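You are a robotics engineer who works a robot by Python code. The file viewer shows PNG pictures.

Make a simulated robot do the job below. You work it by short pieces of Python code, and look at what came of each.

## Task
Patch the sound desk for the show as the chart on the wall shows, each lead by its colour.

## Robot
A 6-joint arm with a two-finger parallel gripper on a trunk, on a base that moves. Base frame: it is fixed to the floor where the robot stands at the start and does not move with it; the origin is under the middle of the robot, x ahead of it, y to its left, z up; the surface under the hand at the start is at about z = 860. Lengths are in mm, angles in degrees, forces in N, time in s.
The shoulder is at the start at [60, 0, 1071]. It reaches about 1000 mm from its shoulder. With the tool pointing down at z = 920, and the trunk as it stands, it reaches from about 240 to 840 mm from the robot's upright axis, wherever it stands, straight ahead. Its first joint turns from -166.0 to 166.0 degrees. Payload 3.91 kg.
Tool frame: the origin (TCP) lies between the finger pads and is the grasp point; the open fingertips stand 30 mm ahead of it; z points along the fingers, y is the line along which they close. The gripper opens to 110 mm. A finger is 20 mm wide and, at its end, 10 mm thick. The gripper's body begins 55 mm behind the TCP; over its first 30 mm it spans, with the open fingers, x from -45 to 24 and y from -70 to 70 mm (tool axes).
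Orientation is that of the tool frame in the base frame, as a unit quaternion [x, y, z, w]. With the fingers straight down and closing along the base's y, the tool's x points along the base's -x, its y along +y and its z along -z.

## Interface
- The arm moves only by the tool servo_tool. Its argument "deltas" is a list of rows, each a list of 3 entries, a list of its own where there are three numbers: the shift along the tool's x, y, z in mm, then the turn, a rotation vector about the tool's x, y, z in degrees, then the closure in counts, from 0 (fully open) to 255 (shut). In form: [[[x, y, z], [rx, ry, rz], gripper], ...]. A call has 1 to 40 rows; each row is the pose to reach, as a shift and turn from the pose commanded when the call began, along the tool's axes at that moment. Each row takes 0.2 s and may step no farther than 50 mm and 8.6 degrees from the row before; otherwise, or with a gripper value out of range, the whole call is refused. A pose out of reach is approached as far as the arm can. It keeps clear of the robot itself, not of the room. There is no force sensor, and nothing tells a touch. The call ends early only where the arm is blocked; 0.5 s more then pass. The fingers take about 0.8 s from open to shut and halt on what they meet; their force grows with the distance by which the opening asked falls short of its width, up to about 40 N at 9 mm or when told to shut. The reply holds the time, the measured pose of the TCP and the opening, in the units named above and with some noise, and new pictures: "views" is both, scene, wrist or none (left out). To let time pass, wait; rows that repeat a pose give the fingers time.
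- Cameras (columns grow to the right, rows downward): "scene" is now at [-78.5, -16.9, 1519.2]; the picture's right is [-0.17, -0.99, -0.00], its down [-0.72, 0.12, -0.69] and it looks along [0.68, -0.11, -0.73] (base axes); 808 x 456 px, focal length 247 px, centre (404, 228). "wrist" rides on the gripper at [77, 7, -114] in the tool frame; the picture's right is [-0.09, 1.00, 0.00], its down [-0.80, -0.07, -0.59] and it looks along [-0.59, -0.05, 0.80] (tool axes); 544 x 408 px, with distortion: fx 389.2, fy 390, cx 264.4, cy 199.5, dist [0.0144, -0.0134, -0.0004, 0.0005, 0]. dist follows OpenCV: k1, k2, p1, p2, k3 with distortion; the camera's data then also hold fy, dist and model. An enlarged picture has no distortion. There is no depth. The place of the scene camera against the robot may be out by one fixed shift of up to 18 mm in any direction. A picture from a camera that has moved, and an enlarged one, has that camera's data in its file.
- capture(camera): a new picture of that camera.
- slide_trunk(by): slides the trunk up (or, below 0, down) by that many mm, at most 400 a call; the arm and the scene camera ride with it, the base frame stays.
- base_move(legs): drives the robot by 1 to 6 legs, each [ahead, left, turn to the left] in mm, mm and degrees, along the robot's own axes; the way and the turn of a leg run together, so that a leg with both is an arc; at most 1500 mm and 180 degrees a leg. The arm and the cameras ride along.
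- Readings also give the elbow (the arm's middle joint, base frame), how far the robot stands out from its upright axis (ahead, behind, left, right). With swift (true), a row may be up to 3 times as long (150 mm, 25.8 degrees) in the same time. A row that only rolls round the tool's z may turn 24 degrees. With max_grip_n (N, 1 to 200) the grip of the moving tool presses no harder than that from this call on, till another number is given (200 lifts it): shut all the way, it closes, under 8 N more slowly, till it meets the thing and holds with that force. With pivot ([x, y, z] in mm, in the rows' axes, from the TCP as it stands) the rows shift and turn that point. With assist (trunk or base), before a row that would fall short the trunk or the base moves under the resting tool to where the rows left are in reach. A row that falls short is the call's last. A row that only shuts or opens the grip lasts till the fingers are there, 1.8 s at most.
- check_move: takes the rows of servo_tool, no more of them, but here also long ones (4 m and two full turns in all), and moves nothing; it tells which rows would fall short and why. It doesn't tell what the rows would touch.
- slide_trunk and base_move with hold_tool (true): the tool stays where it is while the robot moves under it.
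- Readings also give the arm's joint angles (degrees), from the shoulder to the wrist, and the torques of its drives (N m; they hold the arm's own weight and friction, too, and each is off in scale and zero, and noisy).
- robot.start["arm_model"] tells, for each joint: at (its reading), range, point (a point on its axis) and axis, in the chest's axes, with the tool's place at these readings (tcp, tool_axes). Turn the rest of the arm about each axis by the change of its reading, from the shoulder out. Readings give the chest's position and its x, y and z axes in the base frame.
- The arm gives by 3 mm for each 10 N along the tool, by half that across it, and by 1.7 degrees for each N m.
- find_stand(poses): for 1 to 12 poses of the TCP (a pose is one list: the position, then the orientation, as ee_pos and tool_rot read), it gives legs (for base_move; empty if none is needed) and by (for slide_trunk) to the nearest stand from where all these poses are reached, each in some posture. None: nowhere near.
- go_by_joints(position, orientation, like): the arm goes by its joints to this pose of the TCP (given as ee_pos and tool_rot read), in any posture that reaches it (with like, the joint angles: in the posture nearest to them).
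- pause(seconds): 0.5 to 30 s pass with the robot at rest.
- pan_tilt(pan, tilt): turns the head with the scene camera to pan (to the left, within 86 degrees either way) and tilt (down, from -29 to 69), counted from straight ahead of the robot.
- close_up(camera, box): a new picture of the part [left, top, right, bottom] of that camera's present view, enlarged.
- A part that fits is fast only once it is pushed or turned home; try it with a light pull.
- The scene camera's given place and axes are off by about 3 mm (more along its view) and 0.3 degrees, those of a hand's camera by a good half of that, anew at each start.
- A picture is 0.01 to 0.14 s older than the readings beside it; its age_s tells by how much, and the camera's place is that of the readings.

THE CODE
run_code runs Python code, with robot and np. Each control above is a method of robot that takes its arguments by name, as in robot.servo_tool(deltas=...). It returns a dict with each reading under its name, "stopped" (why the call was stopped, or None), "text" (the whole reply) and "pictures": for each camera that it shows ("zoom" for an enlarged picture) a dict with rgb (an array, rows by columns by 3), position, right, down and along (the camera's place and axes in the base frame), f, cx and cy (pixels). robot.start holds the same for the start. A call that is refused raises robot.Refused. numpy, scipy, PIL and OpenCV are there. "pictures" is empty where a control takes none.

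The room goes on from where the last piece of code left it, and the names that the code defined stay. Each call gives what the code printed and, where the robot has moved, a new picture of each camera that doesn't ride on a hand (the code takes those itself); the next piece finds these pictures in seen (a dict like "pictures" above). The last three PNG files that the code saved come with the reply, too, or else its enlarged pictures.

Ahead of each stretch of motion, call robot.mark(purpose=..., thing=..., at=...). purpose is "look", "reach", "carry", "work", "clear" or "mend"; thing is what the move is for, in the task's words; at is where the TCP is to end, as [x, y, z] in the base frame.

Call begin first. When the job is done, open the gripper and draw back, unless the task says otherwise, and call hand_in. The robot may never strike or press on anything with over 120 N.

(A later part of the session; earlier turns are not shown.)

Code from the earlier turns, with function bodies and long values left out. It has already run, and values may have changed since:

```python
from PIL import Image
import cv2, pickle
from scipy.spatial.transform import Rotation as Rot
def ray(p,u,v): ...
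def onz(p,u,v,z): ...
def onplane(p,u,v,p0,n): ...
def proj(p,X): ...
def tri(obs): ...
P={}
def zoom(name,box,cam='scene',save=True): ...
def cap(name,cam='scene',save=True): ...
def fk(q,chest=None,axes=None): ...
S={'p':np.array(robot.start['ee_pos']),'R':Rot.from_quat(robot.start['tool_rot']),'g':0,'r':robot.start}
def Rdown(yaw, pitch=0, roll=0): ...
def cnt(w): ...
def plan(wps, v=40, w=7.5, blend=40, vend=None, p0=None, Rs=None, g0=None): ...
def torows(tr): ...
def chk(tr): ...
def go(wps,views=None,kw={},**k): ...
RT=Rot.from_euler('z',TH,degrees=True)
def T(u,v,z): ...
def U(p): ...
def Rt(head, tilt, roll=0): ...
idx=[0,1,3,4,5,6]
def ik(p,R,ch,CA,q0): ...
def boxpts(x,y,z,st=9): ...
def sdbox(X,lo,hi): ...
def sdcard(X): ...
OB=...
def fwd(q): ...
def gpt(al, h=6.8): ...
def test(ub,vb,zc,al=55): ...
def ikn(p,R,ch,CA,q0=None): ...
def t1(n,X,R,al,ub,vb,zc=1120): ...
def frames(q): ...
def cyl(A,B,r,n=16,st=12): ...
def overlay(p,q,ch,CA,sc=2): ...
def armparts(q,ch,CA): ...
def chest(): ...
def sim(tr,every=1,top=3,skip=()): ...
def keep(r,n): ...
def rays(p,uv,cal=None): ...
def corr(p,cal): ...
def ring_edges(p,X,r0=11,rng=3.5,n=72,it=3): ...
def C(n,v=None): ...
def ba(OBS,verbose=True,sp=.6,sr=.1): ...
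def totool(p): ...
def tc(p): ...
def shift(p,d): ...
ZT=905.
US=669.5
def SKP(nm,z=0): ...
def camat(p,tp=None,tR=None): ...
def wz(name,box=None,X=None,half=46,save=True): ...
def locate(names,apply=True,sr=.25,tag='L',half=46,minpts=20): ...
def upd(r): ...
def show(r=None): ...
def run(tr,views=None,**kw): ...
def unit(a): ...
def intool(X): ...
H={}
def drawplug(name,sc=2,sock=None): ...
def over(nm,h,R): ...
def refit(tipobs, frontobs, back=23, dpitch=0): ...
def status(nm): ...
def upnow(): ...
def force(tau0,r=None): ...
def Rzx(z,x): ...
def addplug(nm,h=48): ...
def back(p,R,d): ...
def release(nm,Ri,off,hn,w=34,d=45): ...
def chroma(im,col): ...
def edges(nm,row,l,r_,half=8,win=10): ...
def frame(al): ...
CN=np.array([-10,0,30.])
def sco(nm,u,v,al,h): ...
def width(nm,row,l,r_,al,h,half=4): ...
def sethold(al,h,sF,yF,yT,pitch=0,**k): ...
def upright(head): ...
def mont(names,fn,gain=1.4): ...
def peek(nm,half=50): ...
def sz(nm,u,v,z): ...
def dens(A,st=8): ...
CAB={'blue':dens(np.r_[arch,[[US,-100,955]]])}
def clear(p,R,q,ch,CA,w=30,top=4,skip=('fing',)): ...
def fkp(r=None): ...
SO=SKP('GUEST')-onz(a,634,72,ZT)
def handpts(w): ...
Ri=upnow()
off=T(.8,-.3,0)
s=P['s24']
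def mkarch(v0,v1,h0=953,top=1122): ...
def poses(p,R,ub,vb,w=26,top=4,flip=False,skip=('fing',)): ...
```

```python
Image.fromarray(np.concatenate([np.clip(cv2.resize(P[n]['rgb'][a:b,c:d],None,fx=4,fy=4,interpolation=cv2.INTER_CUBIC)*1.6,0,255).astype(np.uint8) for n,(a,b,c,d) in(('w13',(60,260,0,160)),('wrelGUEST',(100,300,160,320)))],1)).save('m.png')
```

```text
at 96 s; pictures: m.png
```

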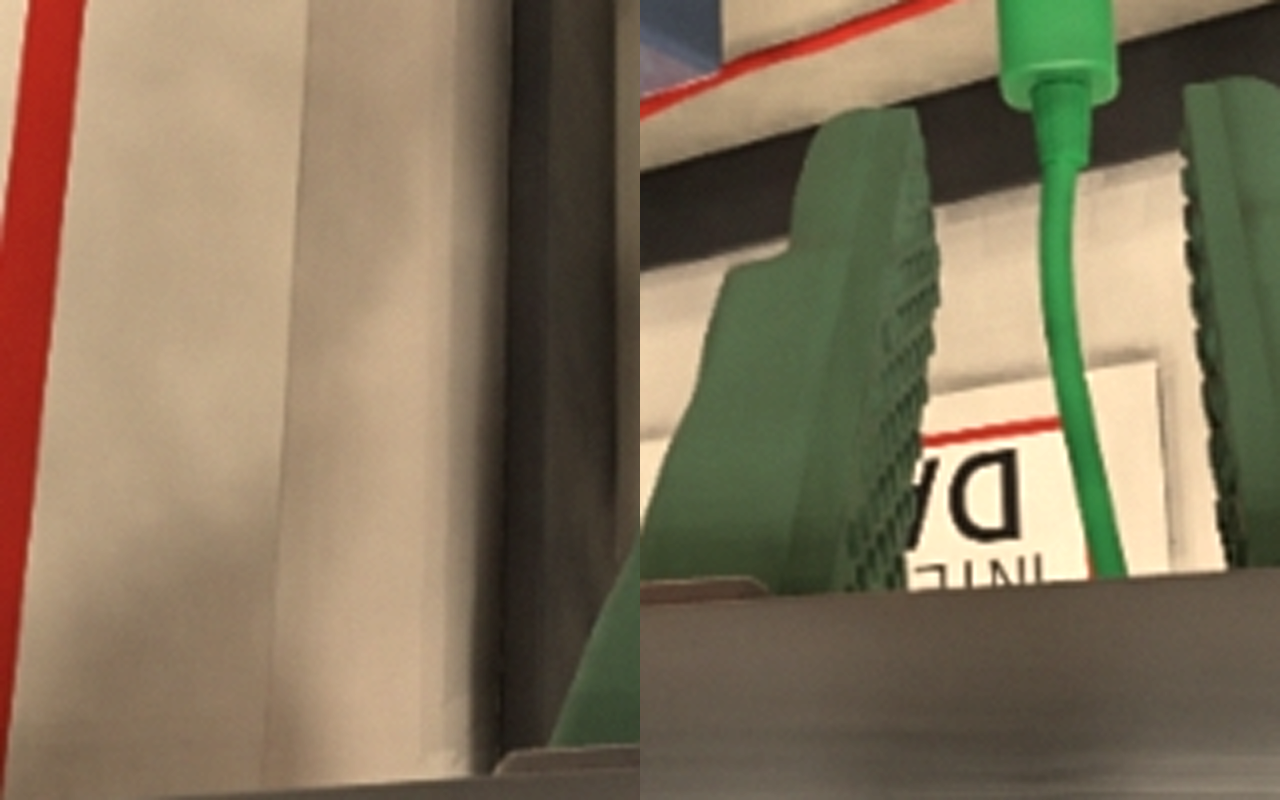

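```python
def uz(obs):
    A=[];b=[]
    for p,u,v in obs:
        o,d=ray(p,u,v);o=U(o)[[0,2]];d=U(d)[[0,2]];n=np.array([-d[1],d[0]]);n/=np.linalg.norm(n);A.append(n);b.append(n@o)
    return np.linalg.lstsq(np.array(A),np.array(b),rcond=None)[0]
c13=camat('w13',T(760.1,-280.5,953.5),Rot.from_rotvec(np.radians(T(-.2,-.25,0)))*P['w13']['tR']);cg=camat('wrelGUEST')
for c1,c2 in((c13,cg),(P['w13'],P['wrelGUEST'])):
    print('chart edge',uz([(c1,305/4,60+50/4),(c1,270/4,60+650/4),(c2,160+(1155-640)/4,100+362/4)]),'lip top front',uz([(c1,548/4,60+200/4),(c2,160+(1100-640)/4,100+150/4)]),'lip foot',U(onz(c1,615/4,60+200/4,860)))
al=48;Rg=Rt(100,al);pg=T(794,-233,864.5)-Rg.apply(gpt(al,4))
tr=plan([(T(590,50,1060),Rzx((.45,-.35,-.82),(-.85,.1,-.5)),cnt(30)),(T(610,10,1190),Rzx((.15,-.55,-.82),(-1,0,-.2)),cnt(30)),(T(710,-130,1200),Rzx((.1,-.65,-.75),(-.6,-.6,.5)),cnt(30)),(T(778,-215,1100),Rt(100,45),cnt(30)),(pg+T(-4,0,85),Rg,cnt(30),30)],v=45,w=8)
sim(tr,2,top=4);chk(tr)
```

```text
chart edge [839.8 939.9] lip top front [833.6 886.4] lip foot [ 832.9 -370.1  860. ]
chart edge [837.6 943.9] lip top front [831.8 890.2] lip foot [ 832.6 -371.9  860. ]
0 [620.  34. 993.] e=0 [-37.  45. 106. -82.  37. 132.] [(19, 'fing', '~blue'), (24, 'fing', 'pHOST'), (29, 'fing', '~green'), (31, 'fing', 'pGUEST')]
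2 [ 599.   45. 1044.] e=0 [-42.  39. 101. -54.  45.  98.] [(39, 'fing', '~blue'), (51, 'fing', '~green'), (74, 'fing', 'pHOST'), (83, 'fing', 'pGUEST')]
4 [ 599.   33. 1116.] e=0 [-42.  35.  89. -37.  65.  68.] [(48, 'fing', '~blue'), (57, 'fing', '~green'), (117, 'body', 'card'), (138, 'fing', 'pHOST')]
6 [ 613.    6. 1182.] e=0 [-38.  35.  77. -32.  83.  48.] [(51, 'fing', '~blue'), (69, 'fing', '~green'), (127, 'fing', 'card'), (195, 'fing', 'pGUEST')]
8 [ 637.  -28. 1193.] e=0 [-34.  36.  73. -33.  86.  29.] [(37, 'fing', '~blue'), (51, 'fing', '~green'), (142, 'fing', 'card'), (167, 'bulge', 'wall')]
10 [ 663.  -64. 1195.] e=0 [-30.  38.  71. -35.  86.  10.] [(27, 'fing', '~blue'), (35, 'fing', '~green'), (136, 'bulge', 'wall'), (151, 'fing', 'card')]
12 [ 688. -100. 1198.] e=0 [-26.  40.  69. -38.  86.  -9.] [(37, 'fing', '~green'), (46, 'fing', '~blue'), (109, 'bulge', 'wall'), (162, 'body', 'card')]
14 [ 713. -134. 1192.] e=0 [-22.  42.  67. -40.  84. -27.] [(48, 'fing', '~green'), (68, 'body', '~blue'), (80, 'body', 'wall'), (175, 'body', 'card')]
16 [ 737. -163. 1161.] e=0 [-19.  46.  66. -43.  80. -42.] [(49, 'body', '~green'), (55, 'body', 'wall'), (58, 'body', '~blue'), (177, 'fore', 'card')]
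18 [ 760. -192. 1127.] e=0 [-15.  50.  65. -45.  76. -56.] [(36, 'body', 'wall'), (40, 'body', '~green'), (63, 'body', '~blue'), (151, 'fore', 'card')]
20 [ 778. -214. 1086.] e=0 [-13.  54.  65. -48.  72. -66.] [(18, 'body', 'wall'), (36, 'fend', '~blue'), (42, 'body', '~green'), (123, 'fore', 'card')]
22 [ 783. -217. 1030.] e=0 [-13.  59.  66. -51.  68. -61.] [(0, 'fore', '~blue'), (6, 'fore', '~green'), (13, 'body', 'wall'), (90, 'fore', 'card')]
24 [ 787. -218.  981.] e=0 [-13.  64.  66. -54.  66. -57.] [(3, 'fore', '~blue'), (3, 'fore', '~green'), (9, 'body', 'wall'), (64, 'fore', 'card')]
25 [ 787. -218.  973.] e=0 [-13.  65.  66. -55.  65. -56.] [(3, 'fore', '~blue'), (4, 'fore', '~green'), (9, 'body', 'wall'), (59, 'fing', 'lip')]
every row is in reach
at 96 s; pictures: scene
```

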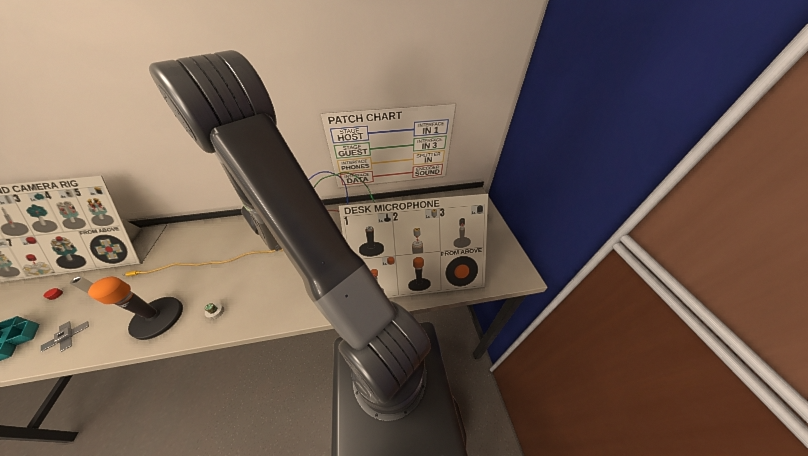

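```python
OB['wall']=((842,-900,0),(900,1500,2000));OB['chart']=((838.5,-530,938),(900,-55,1250));OB['lip']=((833,-720,860),(850,1400,888))
al=48;Rg=Rt(93,al);pg=T(780,-233,864.5)-Rg.apply(gpt(al,4))
tr=plan([(T(590,50,1060),Rzx((.45,-.35,-.82),(-.85,.1,-.5)),cnt(30)),(T(610,10,1195),Rzx((.15,-.55,-.82),(-1,0,-.2)),cnt(36)),(T(700,-130,1205),Rzx((.05,-.65,-.75),(-.6,-.6,.5)),cnt(44)),(T(760,-215,1100),Rt(93,45),cnt(52)),(pg+T(-8,0,85),Rg,cnt(52),28)],v=45,w=8)
sim(tr[-7:],2,top=4);print(poses(pg,Rg,64,-167,w=52,top=7,skip=()))
robot.mark(purpose='reach',thing='red lead, first plug',at=list(pg))
r=run(tr,views='both');keep(r,'29');wz('w29a',[170,120,330,260]);zoom('s29a',[260,140,440,240])
```

```text
0 [ 754. -207. 1107.] e=0 [-14.  52.  65. -45.  78. -59.] [(30, 'body', 'chart'), (31, 'body', '~green'), (34, 'body', 'wall'), (56, 'fend', '~blue')]
2 [ 764. -216. 1056.] e=0 [-13.  57.  65. -47.  75. -60.] [(18, 'fend', '~blue'), (21, 'body', 'chart'), (24, 'body', 'wall'), (28, 'fend', '~green')]
4 [ 769. -217. 1001.] e=0 [-13.  62.  65. -50.  72. -55.] [(0, 'fore', '~blue'), (3, 'fore', '~green'), (16, 'body', 'chart'), (20, 'body', 'wall')]
6 [ 771. -218.  973.] e=0 [-13.  65.  65. -51.  70. -53.] [(2, 'fore', '~green'), (4, 'fore', '~blue'), (14, 'body', 'chart'), (17, 'body', 'wall')]
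(array([-12.,  75.,  61., -53.,  67., -49.]), [(0, 'fing', 'table'), (6, 'body', 'chart'), (8, 'fore', '~green'), (9, 'body', 'wall'), (12, 'body', 'intf'), (12, 'fing', 'lip'), (16, 'fore', '~blue')])
t 101.9 est [ 771.2 -217.8  973. ] read-est [-2.7  1.7  1.4] [ 0.3 -0.2 -0.1] grip 51.7 stopped None 
 q [-13.6, 64.5, 0.0, 65.9, -50.7, 70.1, -52.4] tau [0.08, -29.17, -1.98, -6.72, -1.12, 0.56, 0.03] chest z 1119.2
at 102 s; pictures: scene, w29.png, w29a.png, s29a.png
```

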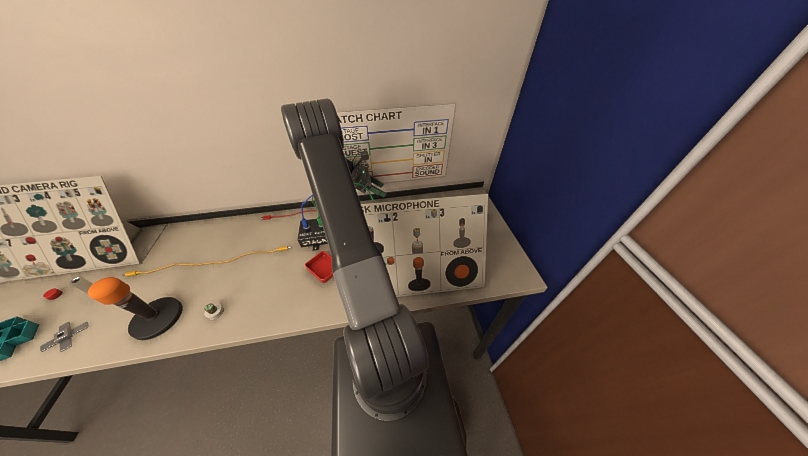

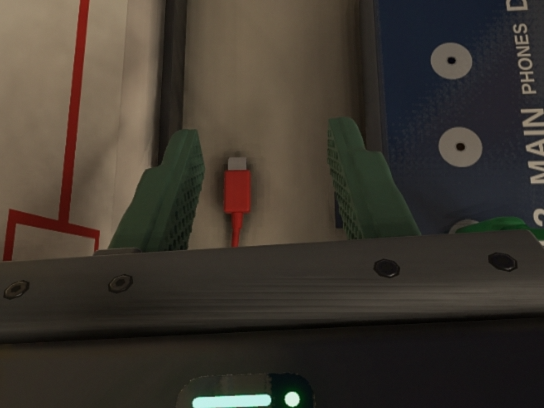

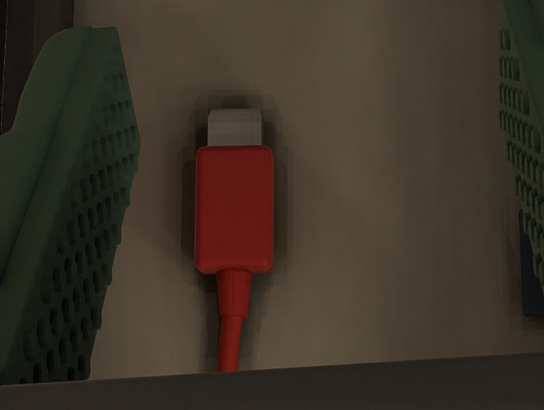

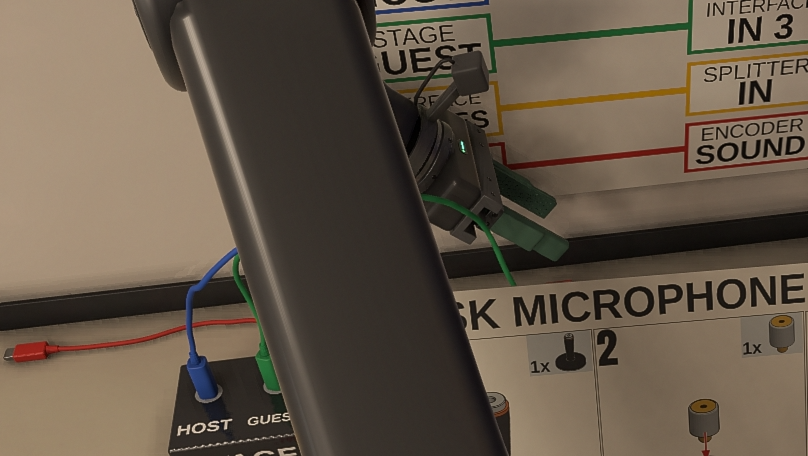

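```python
locate(['PHONES','MAIN'],sr=.15)
print('fk',fkp(),'read',U(S['mp']),'est',U(S['p']))
wz('w29b',[192,148,283,216],save=False)
Image.fromarray(np.clip(cv2.resize(P['w29b']['rgb'],None,fx=2,fy=2,interpolation=cv2.INTER_CUBIC)*2.2,0,255).astype(np.uint8)).save('m.png')
c=camat('w29');print('lip foot',U(onz(c,184,20,860)),U(onz(c,183,110,860)),'chart edge',U(onz(c,128,10,940)),U(onz(c,116,190,940)),'box',U(onz(c,388,150,905)))
```

```text
PHONES seen at [2.46, -2.49] r 10.99 n 72
  MAIN seen at [2.66, -2.87] r 10.98 n 72
locate d [-2.49  3.71  1.6 ] rot [-0.04 -0.21  0.23] sd [0.17 0.19 0.4  0.11 0.13 0.06] rms mm 0.065
fk [ 768.4 -215.   977.3] read [ 768.5 -216.1  974.4] est [ 768.7 -214.1  974.6]
lip foot [ 835.1 -366.8  860. ] [ 833.1 -296.7  860. ] chart edge [ 839.7 -314.5  940. ] [ 839.1 -221.8  940. ] box [ 707.  -249.3  905. ]
at 102 s; pictures: m.png
```

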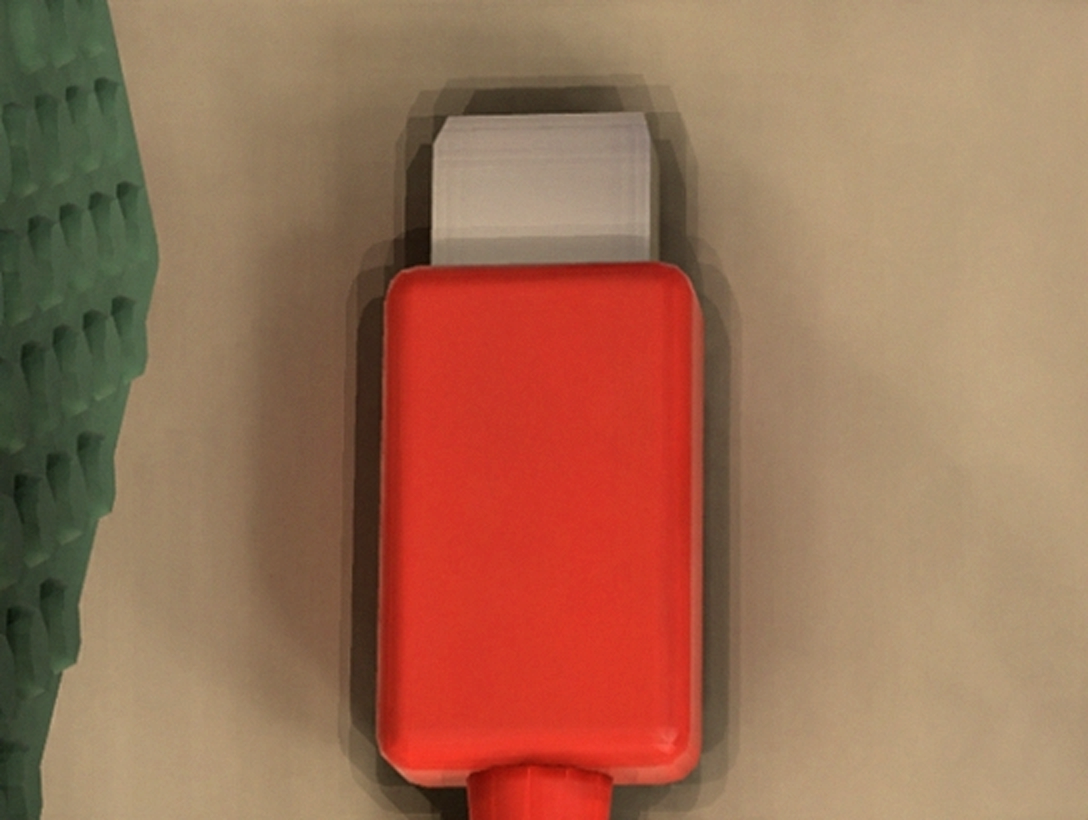

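```python
c=camat('w29b');z=868
def m2(u,v,z): return U(onz(c,u/2,v/2,z))
with np.printoptions(precision=2):
    print('tongue front',m2(448,117,865.5),m2(643,112,865.5),'sides',m2(433,200,866.25),m2(651,197,866.25))
    print('body front',m2(543,264,867.5),'rear',m2(536,763,867.5),'left',m2(384,400,867),m2(379,700,867),'right',m2(704,400,861),m2(701,700,861))
    print('slot',[U(onz(P['w3c'],u,v,907.8)) for u,v in[(171,156),(203,153),(208,229),(177,231)]],'rim',[U(onz(P['w3c'],u,v,907.8)) for u,v in[(167,151),(206,148),(212,233),(173,236)]])
    print('slot2',[U(onz(P['w3e'],u,v,907.8)) for u,v in[(230,188),(260,187),(286,258),(257,260)]])
Image.fromarray(np.clip(cv2.resize(P['w12r']['rgb'][130:280,330:500],None,fx=6,fy=6,interpolation=cv2.INTER_CUBIC)*2.2,0,255).astype(np.uint8)).save('m.png')
```

```text
tongue front [ 799.12 -259.83  865.5 ] [ 788.33 -259.85  865.5 ] sides [ 799.75 -254.88  866.25] [ 787.77 -254.78  866.25]
body front [ 793.48 -250.77  867.5 ] rear [ 793.54 -223.4   867.5 ] left [ 802.12 -243.49  867.  ] [ 802.09 -227.01  867.  ] right [ 785.37 -244.66  861.  ] [ 785.46 -227.86  861.  ]
slot [array([ 663.88, -353.21,  907.8 ]), array([ 663.92, -347.53,  907.8 ]), array([ 677.28, -347.52,  907.8 ]), array([ 677.09, -353.11,  907.8 ])] rim [array([ 662.96, -353.84,  907.8 ]), array([ 663.12, -346.95,  907.8 ]), array([ 678.06, -346.85,  907.8 ]), array([ 677.91, -353.89,  907.8 ])]
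slot2 [array([ 663.13, -582.46,  907.8 ]), array([ 663.48, -576.97,  907.8 ]), array([ 676.67, -577.25,  907.8 ]), array([ 676.51, -582.73,  907.8 ])]
at 102 s; pictures: m.png
```

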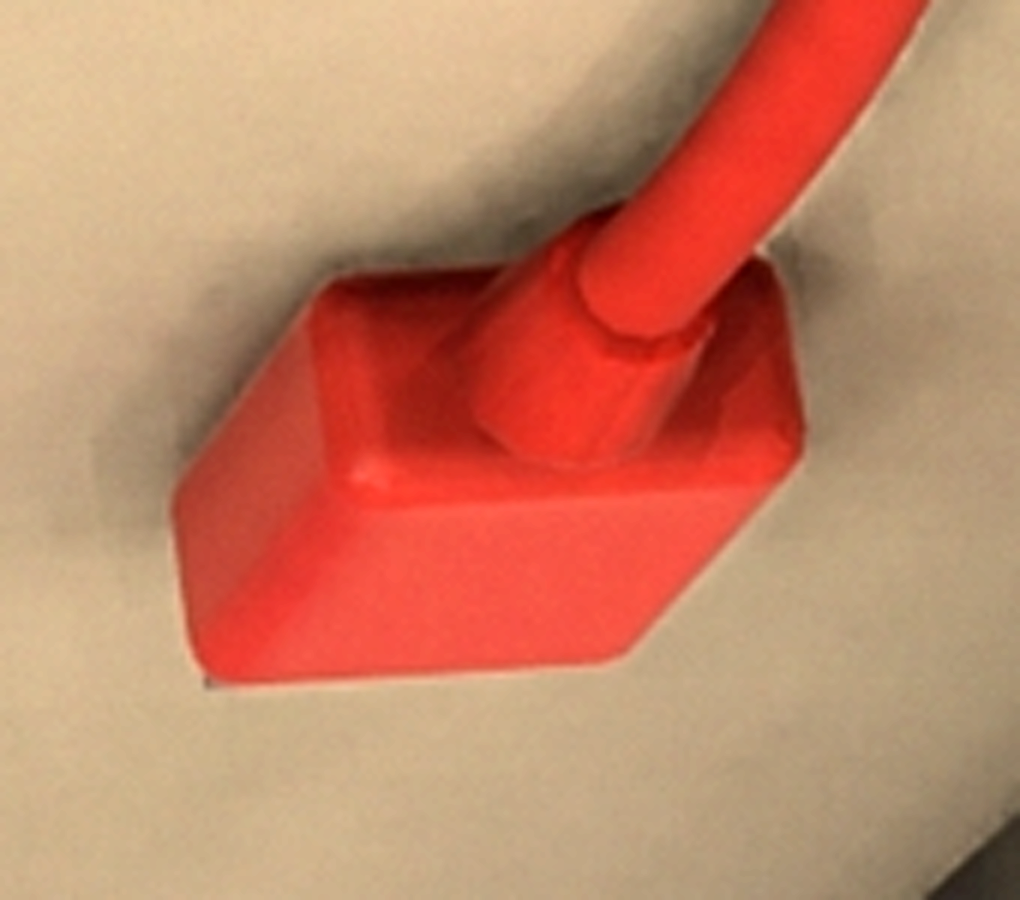

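```python
al=48;Rg=Rt(92,al);pg=T(780.3,-250.8+18,860.5)-Rg.apply(CN)
tr=plan([(pg+T(-1.5,0,30),Rg,cnt(55),25),(pg,Rg,cnt(55),12)]);sim(tr[-1:],top=6)
robot.mark(purpose='reach',thing='red lead, first plug',at=list(pg))
r=run(tr,views='both');keep(r,'30');zoom('s30a',[260,140,440,240])
```

```text
0 [ 780. -217.  888.] e=0 [-13.  75.  61. -52.  68. -48.] [(0, 'fing', 'table'), (5, 'body', 'chart'), (7, 'fore', '~green'), (8, 'body', 'wall'), (10, 'fing', 'lip'), (13, 'body', 'intf')]
t 103.6 est [ 779.8 -217.2  888. ] read-est [ 0.1 -3.7 -0.7] [-0.1  0.2 -0.3] grip 54.6 stopped None 
 q [-12.9, 74.4, 0.0, 60.9, -52.2, 67.8, -48.3] tau [0.32, -31.05, -1.98, -5.57, -1.11, 0.46, 0.04] chest z 1119.2
at 104 s; pictures: scene, w30.png, s30a.png
```

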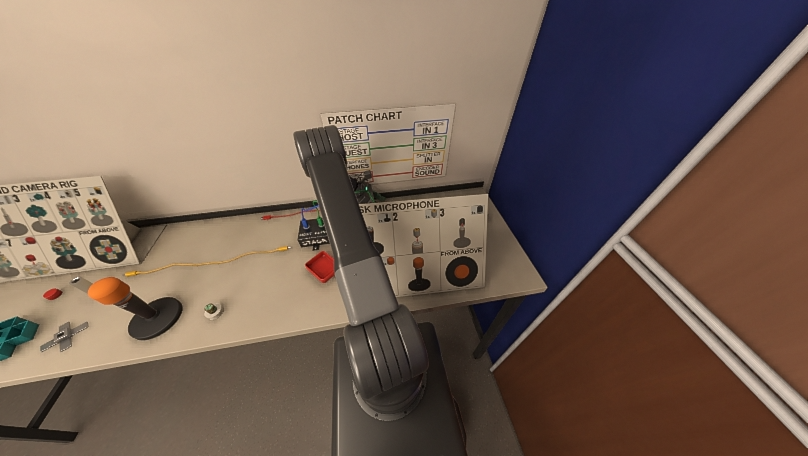

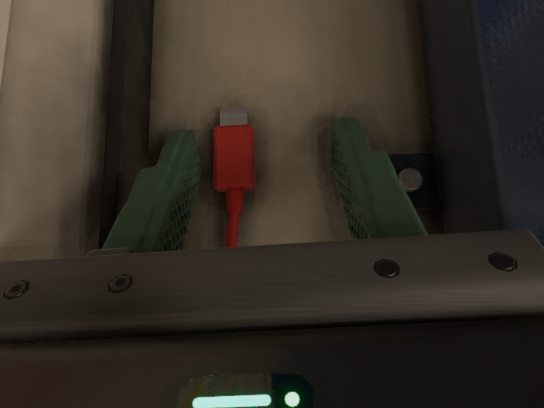

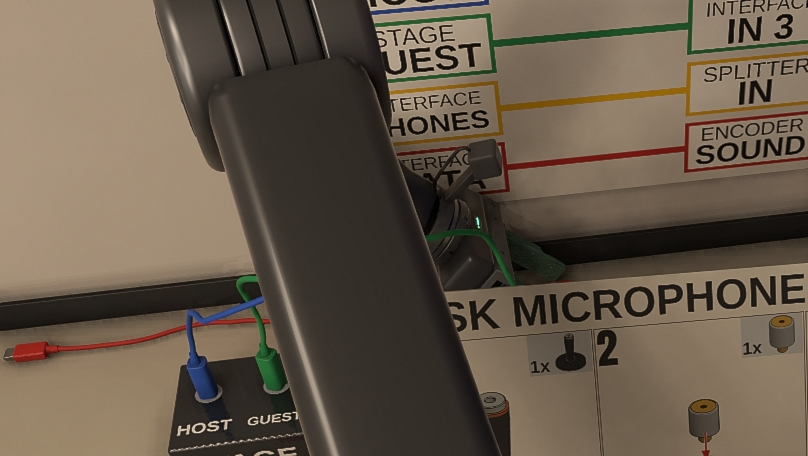

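```python
wz('w30a',[180,100,310,198],save=False)
Image.fromarray(np.clip(cv2.resize(P['w30a']['rgb'],None,fx=2,fy=2,interpolation=cv2.INTER_CUBIC)*2.4,0,255).astype(np.uint8)).save('m.png')
```

```text
at 104 s; pictures: m.png
```

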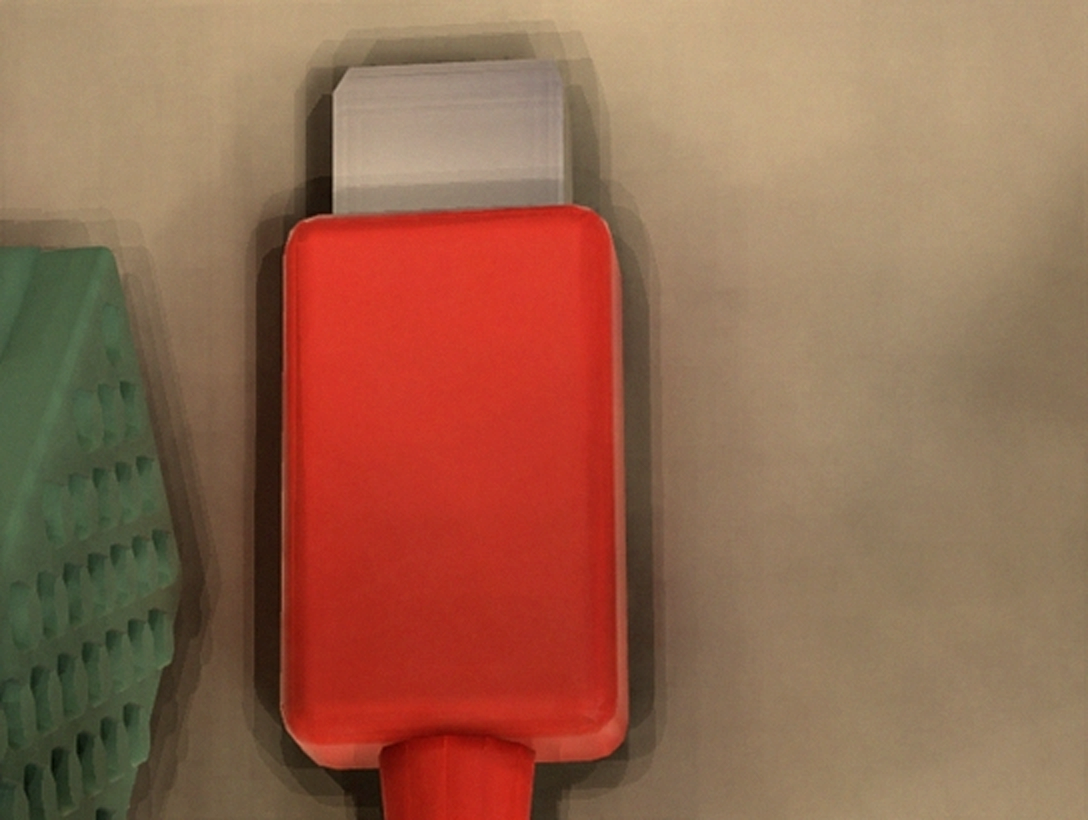

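```python
c=camat('w30a')
with np.printoptions(precision=2):
    print('tongue front',m2(349,68,865.5),m2(555,59,865.5),'sides',m2(333,150,866.25),m2(562,141,866.25))
    print('body front',m2(450,209,867.5),'rear',m2(452,733,867.5),'left',m2(284,400,867),m2(282,680,867),'right',m2(623,390,861),m2(628,670,861))
r=run([(S['p'],S['R'],cnt(w)) for w in(44,34,25,16)]+[(S['p'],S['R'],255)],views='wrist');keep(r,'31')
wz('w31a',[200,100,330,198],save=False)
Image.fromarray(np.clip(cv2.resize(P['w31a']['rgb'],None,fx=2,fy=2,interpolation=cv2.INTER_CUBIC)*2.4,0,255).astype(np.uint8)).save('m.png')
```

```text
tongue front [ 798.83 -258.08  865.5 ] [ 788.06 -258.    865.5 ] sides [ 799.54 -253.25  866.25] [ 787.69 -253.13  866.25]
body front [ 793.33 -249.2   867.5 ] rear [ 793.46 -221.9   867.5 ] left [ 801.92 -239.61  867.  ] [ 802.   -225.05  867.  ] right [ 785.25 -241.43  861.  ] [ 785.28 -226.4   861.  ]
t 106.2 est [ 779.8 -217.2  888. ] read-est [ 0.9 -2.   1.4] [ 0.1 -0.2 -0. ] grip 15.5 stopped None 
 q [-12.9, 74.2, 0.0, 61.2, -52.1, 67.4, -48.1] tau [0.31, -30.69, -1.93, -5.89, -1.06, 0.57, 0.01] chest z 1119.2
at 106 s; pictures: scene, w31.png, m.png
```

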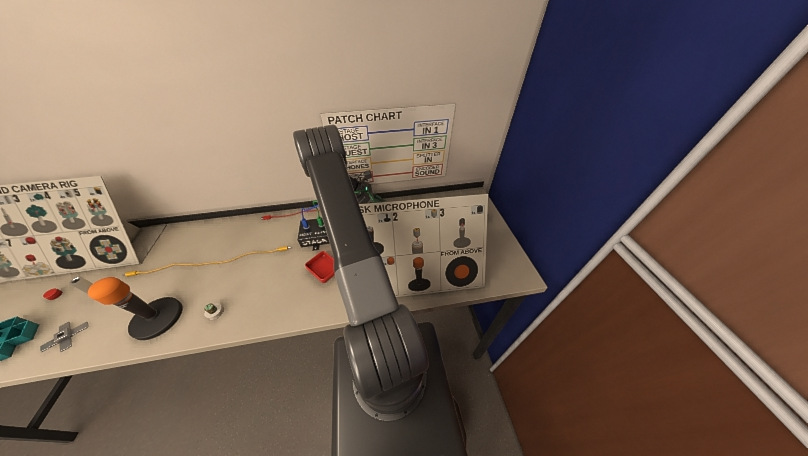

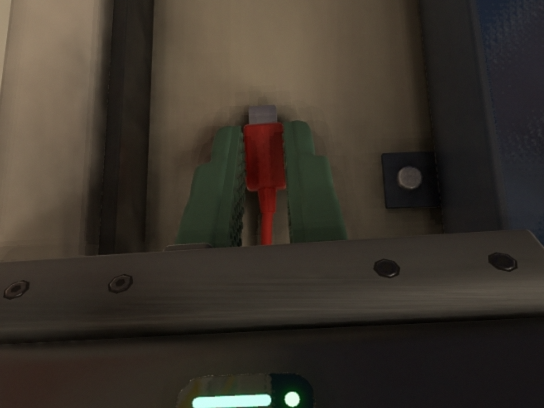

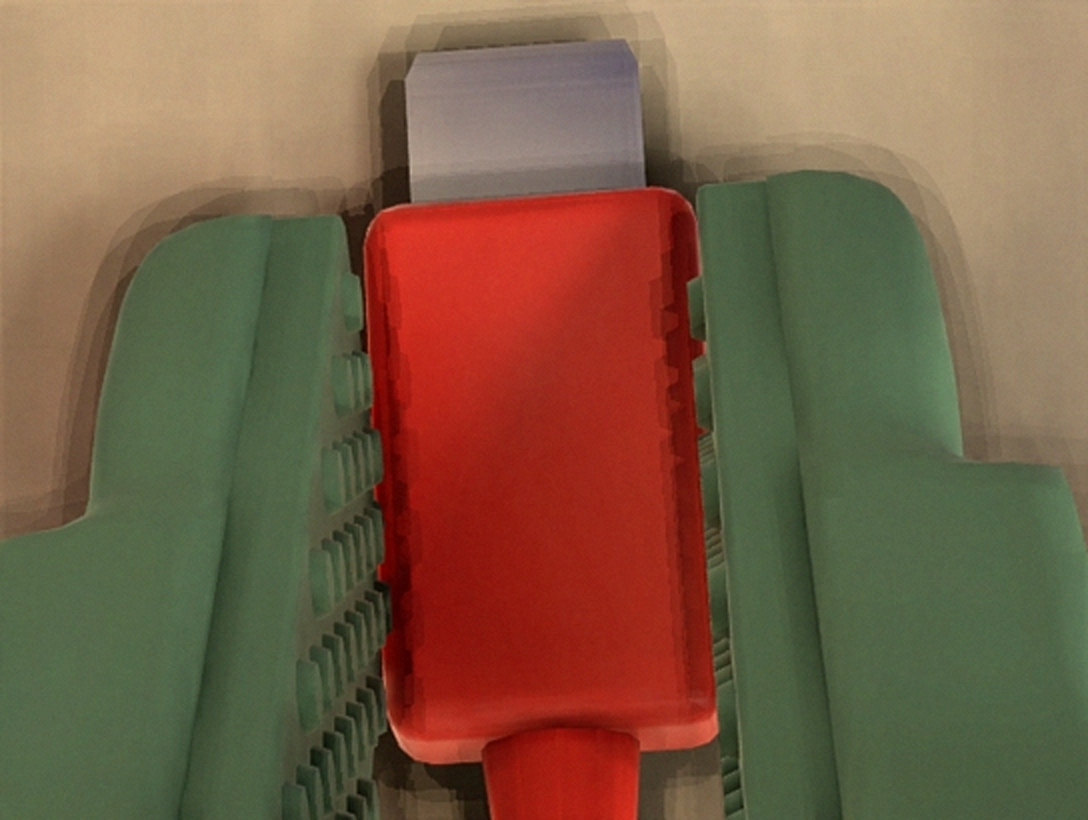

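```python
def redfit(nm,al,tf1,tf2,s1_,s2_,bf,br,hs=(2.5,3,3.5,4)):
    for h in hs:
        f=lambda p_,dh:np.array(sco(nm,p_[0]/2,p_[1]/2,al,h+dh))
        a,b,c1,c2,d1,d2=f(tf1,1.5),f(tf2,1.5),f(s1_,2.25),f(s2_,2.25),f(bf,3.5),f(br,3.5)
        with np.printoptions(precision=2): print(h,'tip',(a+b)/2,'edge yaw',round(np.degrees(np.arctan2(b[0]-a[0],b[1]-a[1])),2),'blade w',round(c2[1]-c1[1],2),'y',round((c1[1]+c2[1])/2,2),'front',d1,'rear',d2,'total',round((a[0]+b[0])/2-d2[0],2),'body',round(d1[0]-d2[0],2))
redfit('w31a',48,(418,53),(625,39),(409,150),(641,135),(530,195),(555,722))
```

```text
2.5 tip [26.02  0.03] edge yaw -1.01 blade w 11.97 y -0.06 front [16.94  0.09] rear [-10.63  -0.29] total 36.66 body 27.57
3 tip [25.79  0.06] edge yaw -0.96 blade w 11.93 y -0.04 front [16.73  0.11] rear [-10.75  -0.27] total 36.54 body 27.48
3.5 tip [25.56  0.08] edge yaw -0.96 blade w 11.89 y -0.02 front [16.52  0.13] rear [-10.87  -0.24] total 36.43 body 27.39
4 tip [25.32  0.1 ] edge yaw -0.96 blade w 11.86 y 0.0 front [16.32  0.15] rear [-10.99  -0.22] total 36.31 body 27.31
at 106 s; pictures: none, as the robot has not moved
```

```python
sethold(48,3.2,16.3,-.02,.06,pitch=0,l=9.4,L=27.4,D=16.8,e=12)
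def drawplug(name,sc=2,sock=None,gain=1.35):
    c=tc(name);im=cv2.resize(P[name]['rgb'],None,fx=sc,fy=sc,interpolation=cv2.INTER_CUBIC)
    im=np.clip(im*gain,0,255).astype(np.uint8);F,d=H['F'],H['d'];y=unit(np.array([0,1,0])-d*d[1]);up=np.cross(y,d)
    if H['e']>10:
        parts=[np.array([A+y*a*w/2+up*b*t/2 for A in(A0,A1) for a in(-1,1) for b in(-1,1)]) for A0,A1,w,t in[(F-d*H['L'],F,16.8,8),(F,F+d*(H['l']-1),12,4.5)]]
        parts[1]=np.r_[parts[1],[F+d*H['l']+y*a*5.4+up*b*1.6 for a in(-1,1) for b in(-1,1)]]
    else: parts=[cyl(F-d*H['L'],F,H['D']/2,n=48),cyl(F,F+d*(H['l']-H['e']*.3),H['e']/2,n=48)]
    for X in parts:
        uv=(proj(c,X)*sc).astype(np.int32);cv2.polylines(im,[cv2.convexHull(uv)],True,(0,255,255),1)
    u,v=proj(c,F+d*H['l'])*sc;cv2.circle(im,(int(u),int(v)),2,(255,0,0),-1)
    if sock is not None:
        t=np.linspace(0,2*np.pi,60);uv=(proj(camat(name),SKP(sock)+11*np.c_[np.cos(t),np.sin(t),0*t])*sc).astype(np.int32);cv2.polylines(im,[uv],True,(255,255,0),1)
        if H['e']>10:
            uv=(proj(camat(name),SKP(sock)+T(1,0,0)*np.array([[-6.6],[6.6],[6.6],[-6.6]])+T(0,1,0)*np.array([[-2.8],[-2.8],[2.8],[2.8]]))*sc).astype(np.int32);cv2.polylines(im,[uv],True,(255,255,0),1)
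    Image.fromarray(im).save(name+'.png')
Ri=upright(90);ph=over('DATA',13,Ri);print(U(ph))
tr=plan([(T(774,-218,940),Rt(92,46),255,25),(T(765,-245,1010),Rt(91,15),255,30),(T(730,-340,1010),Rt(90,-25),255,35),(ph+[0,0,22]+T(8,0,0),Ri,255,28),(ph,Ri,255,14)],w=8);sim(tr,2,top=3)
robot.mark(purpose='carry',thing='red lead to INTERFACE DATA',at=list(ph))
r=run(tr,views='both');keep(r,'32');tau0=r['joint torques']
```

```text
[ 669.2 -374.3  959.3]
0 [ 779. -217.  895.] e=0 [-13.  74.  61. -52.  68. -49.] [(1, 'fore', '~green'), (5, 'body', 'chart'), (7, 'fing', 'table')]
2 [ 775. -219.  934.] e=0 [-13.  69.  63. -49.  68. -52.] [(3, 'fore', '~blue'), (4, 'fore', '~green'), (10, 'body', 'chart')]
4 [ 770. -230.  970.] e=0 [-10.  62.  64. -36.  64. -63.] [(1, 'fore', '~blue'), (4, 'fore', '~green'), (14, 'body', 'chart')]
6 [ 765. -245. 1002.] e=0 [ -5.  57.  62. -19.  64. -78.] [(18, 'body', 'chart'), (22, 'body', 'wall'), (38, 'body', '~green')]
8 [ 754. -275. 1010.] e=0 [  3.  55.  60.  -2.  65. -93.] [(29, 'body', 'chart'), (33, 'body', 'wall'), (59, 'body', '~green')]
10 [ 741. -311. 1010.] e=0 [  11.   56.   56.   13.   71. -106.] [(41, 'fend', 'chart'), (45, 'fend', 'wall'), (77, 'fing', 'intf')]
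12 [ 721. -344. 1004.] e=0 [  19.   58.   52.   26.   80. -116.] [(48, 'fend', 'chart'), (52, 'fend', 'wall'), (68, 'fing', 'intf')]
14 [ 685. -369.  984.] e=0 [  25.   61.   53.   35.   86. -125.] [(49, 'fing', 'intf'), (68, 'fing', 'spl'), (76, 'fend', 'chart')]
16 [ 670. -374.  963.] e=0 [  27.   63.   55.   37.   86. -128.] [(29, 'fing', 'intf'), (51, 'fing', 'spl'), (66, 'cam', 'enc')]
17 [ 669. -374.  959.] e=0 [  27.   63.   55.   37.   85. -129.] [(25, 'fing', 'intf'), (49, 'fing', 'spl'), (63, 'cam', 'enc')]
t 110.7 est [ 669.2 -374.3  959.3] read-est [-1.1 -2.8 -0.2] [ 0.  -0.  -0.3] grip 15.5 stopped None 
 q [27.2, 62.8, 0.0, 55.1, 36.9, 85.2, -128.3] tau [0.09, -30.15, -2.02, -6.69, -0.11, 0.41, 0.06] chest z 1118.4
at 111 s; pictures: scene, w32.png
```

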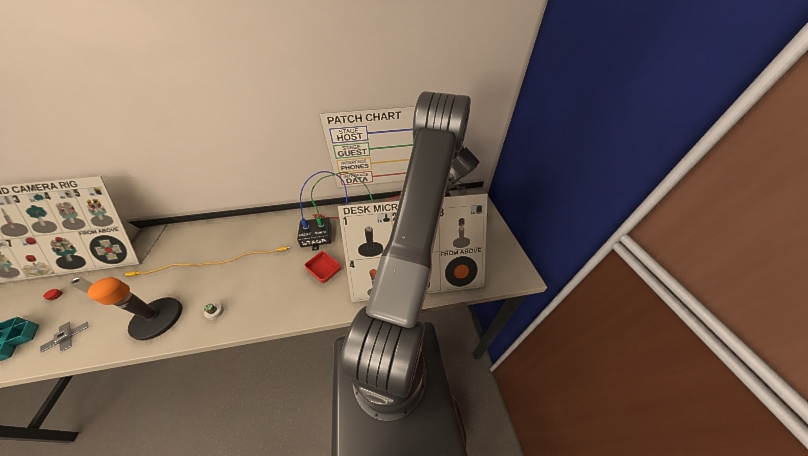

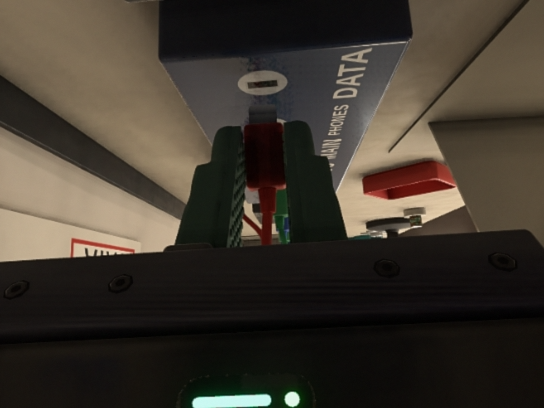

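```python
locate(['DATA'],half=50,sr=.15);status('DATA');print('tool y',U(S['R'].apply([0,1,0]))*57.3)
wz('w32a',[215,55,315,130]);drawplug('w32a',sock='DATA',gain=2)
wz('w32b',[200,100,330,198],save=False)
Image.fromarray(np.clip(cv2.resize(P['w32b']['rgb'],None,fx=2,fy=2,interpolation=cv2.INTER_CUBIC)*2.8,0,255).astype(np.uint8)).save('m.png')
zoom('s32a',[270,160,400,250])
```

```text
DATA seen at [-0.34, 3.64] r 11.18 n 72
locate d [ 0.38 -1.32 -1.19] rot [-0.05 -0.07 -0.  ] sd [0.13 0.3  0.23 0.1  0.1  0.15] rms mm 0.049
tip - socket [ 0.43 -1.35 11.79] lean deg [ 0.07 -0.05] F [ 3.28 -0.02 39.97] d [66.91  0.85 74.31]
tool y [-57.3   0.   -0.6]
at 111 s; pictures: w32a.png, m.png, s32a.png
```

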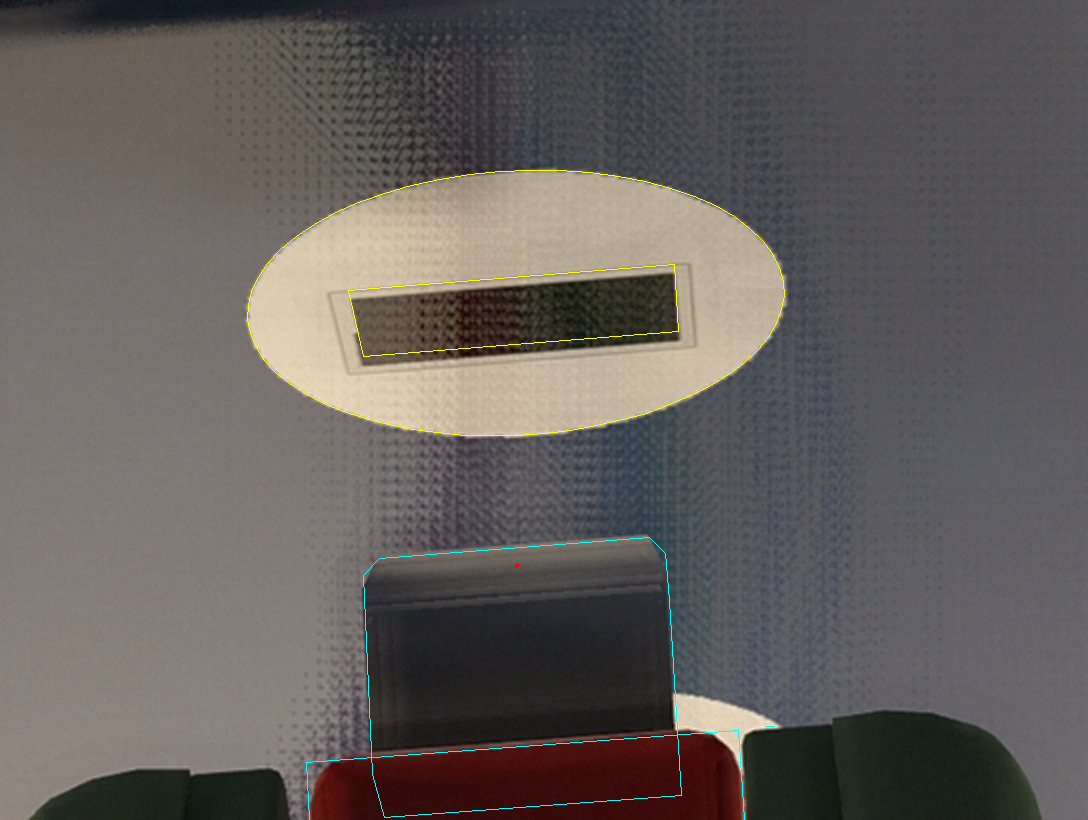

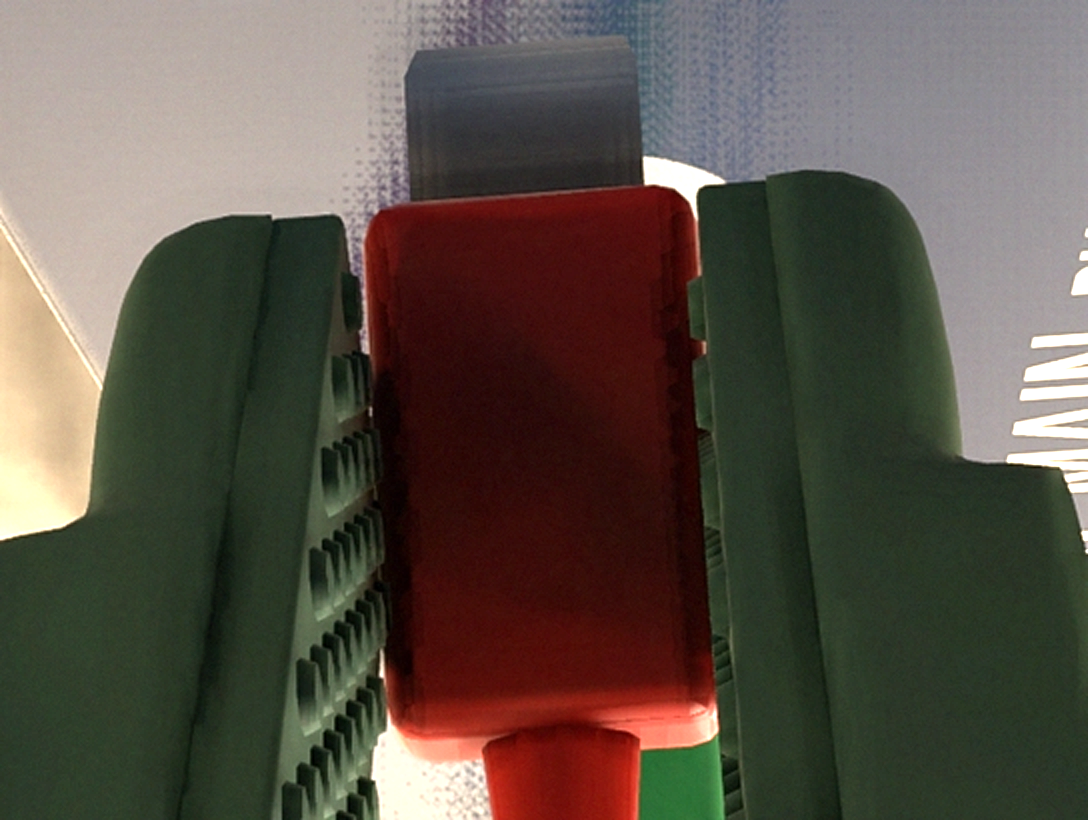

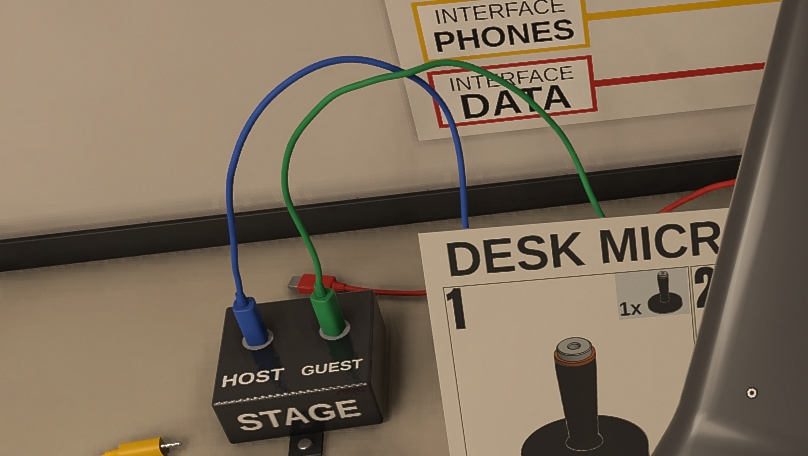

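```python
sethold(48,3.2,16.4,-.02,.04,pitch=0.1);Ri=upnow();off=np.zeros(3)
robot.mark(purpose='work',thing='red plug into INTERFACE DATA',at=list(over('DATA',-H['l'],Ri)))
r=run([(over('DATA',h,Ri),Ri,255) for h in(8,4.5,2,0,-2,-4)]);force(tau0);peek('DATA')
```

```text
t 112.2 est [ 669.3 -374.4  942.4] read-est [-1.1  0.5  2.6] [ 0.5 -0.1 -0.3] grip 15.5 stopped None 
 q [27.3, 64.2, 0.0, 55.0, 37.3, 84.5, -129.2] tau [1.78, -27.27, -1.99, -6.32, -0.96, -0.24, 0.05] chest z 1118.5
force on hand (u,v,z) [0.32 2.55 4.17] res [ 0.24  0.72 -0.06  0.04  0.02 -0.03]
  DATA seen at [0.46, -3.15] r 12.31 n 28
no ring fit
at 112 s; pictures: scene, LDATA.png
```

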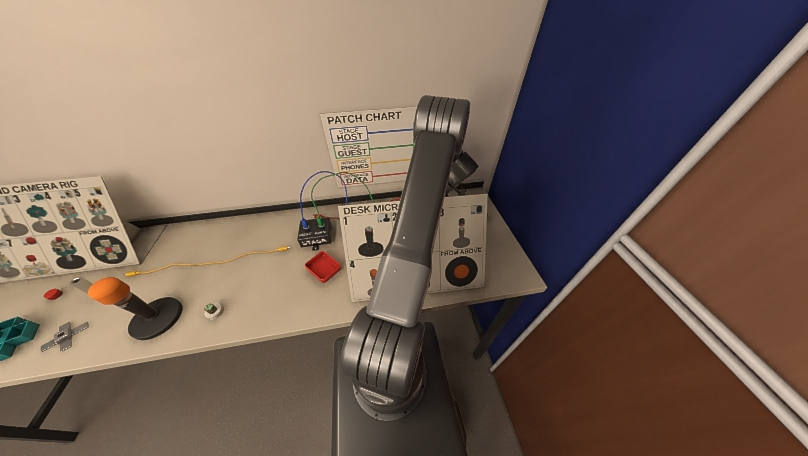

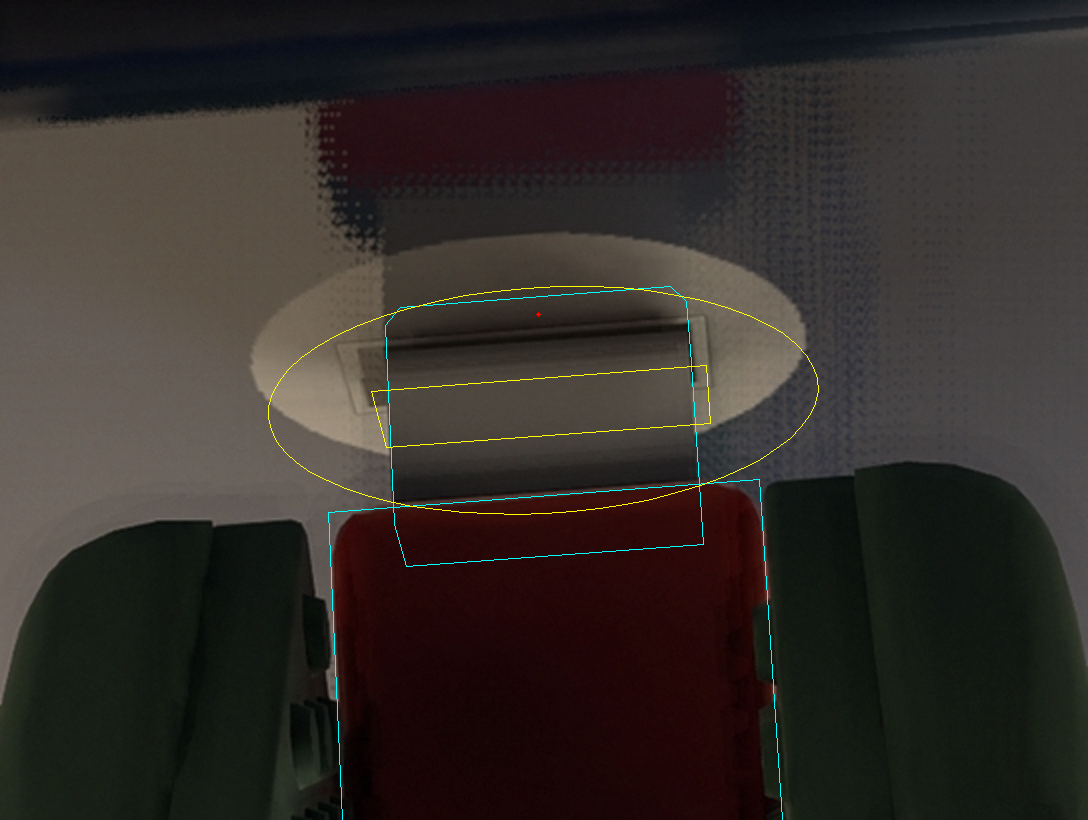

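```python
off=T(.45,.8,0)
r=run([(over('DATA',h,Ri)+off,Ri,255) for h in(-4,-6,-8,-10)]);force(tau0);wz('w33a',[215,85,315,160]);drawplug('w33a',sock='DATA',gain=2.5)
```

```text
t 113.1 est [ 669.7 -373.6  936.4] read-est [-1.9 -1.8  6.1] [ 0.7 -0.1 -0.3] grip 15.5 stopped None 
 q [27.3, 64.7, 0.0, 54.6, 37.5, 84.7, -129.3] tau [0.92, -22.87, -1.99, -5.34, -1.05, -1.0, -0.02] chest z 1118.7
force on hand (u,v,z) [-1.    1.18 10.91] res [ 0.36  1.44 -0.15  0.05  0.05 -0.08]
at 113 s; pictures: scene, w33a.png
```

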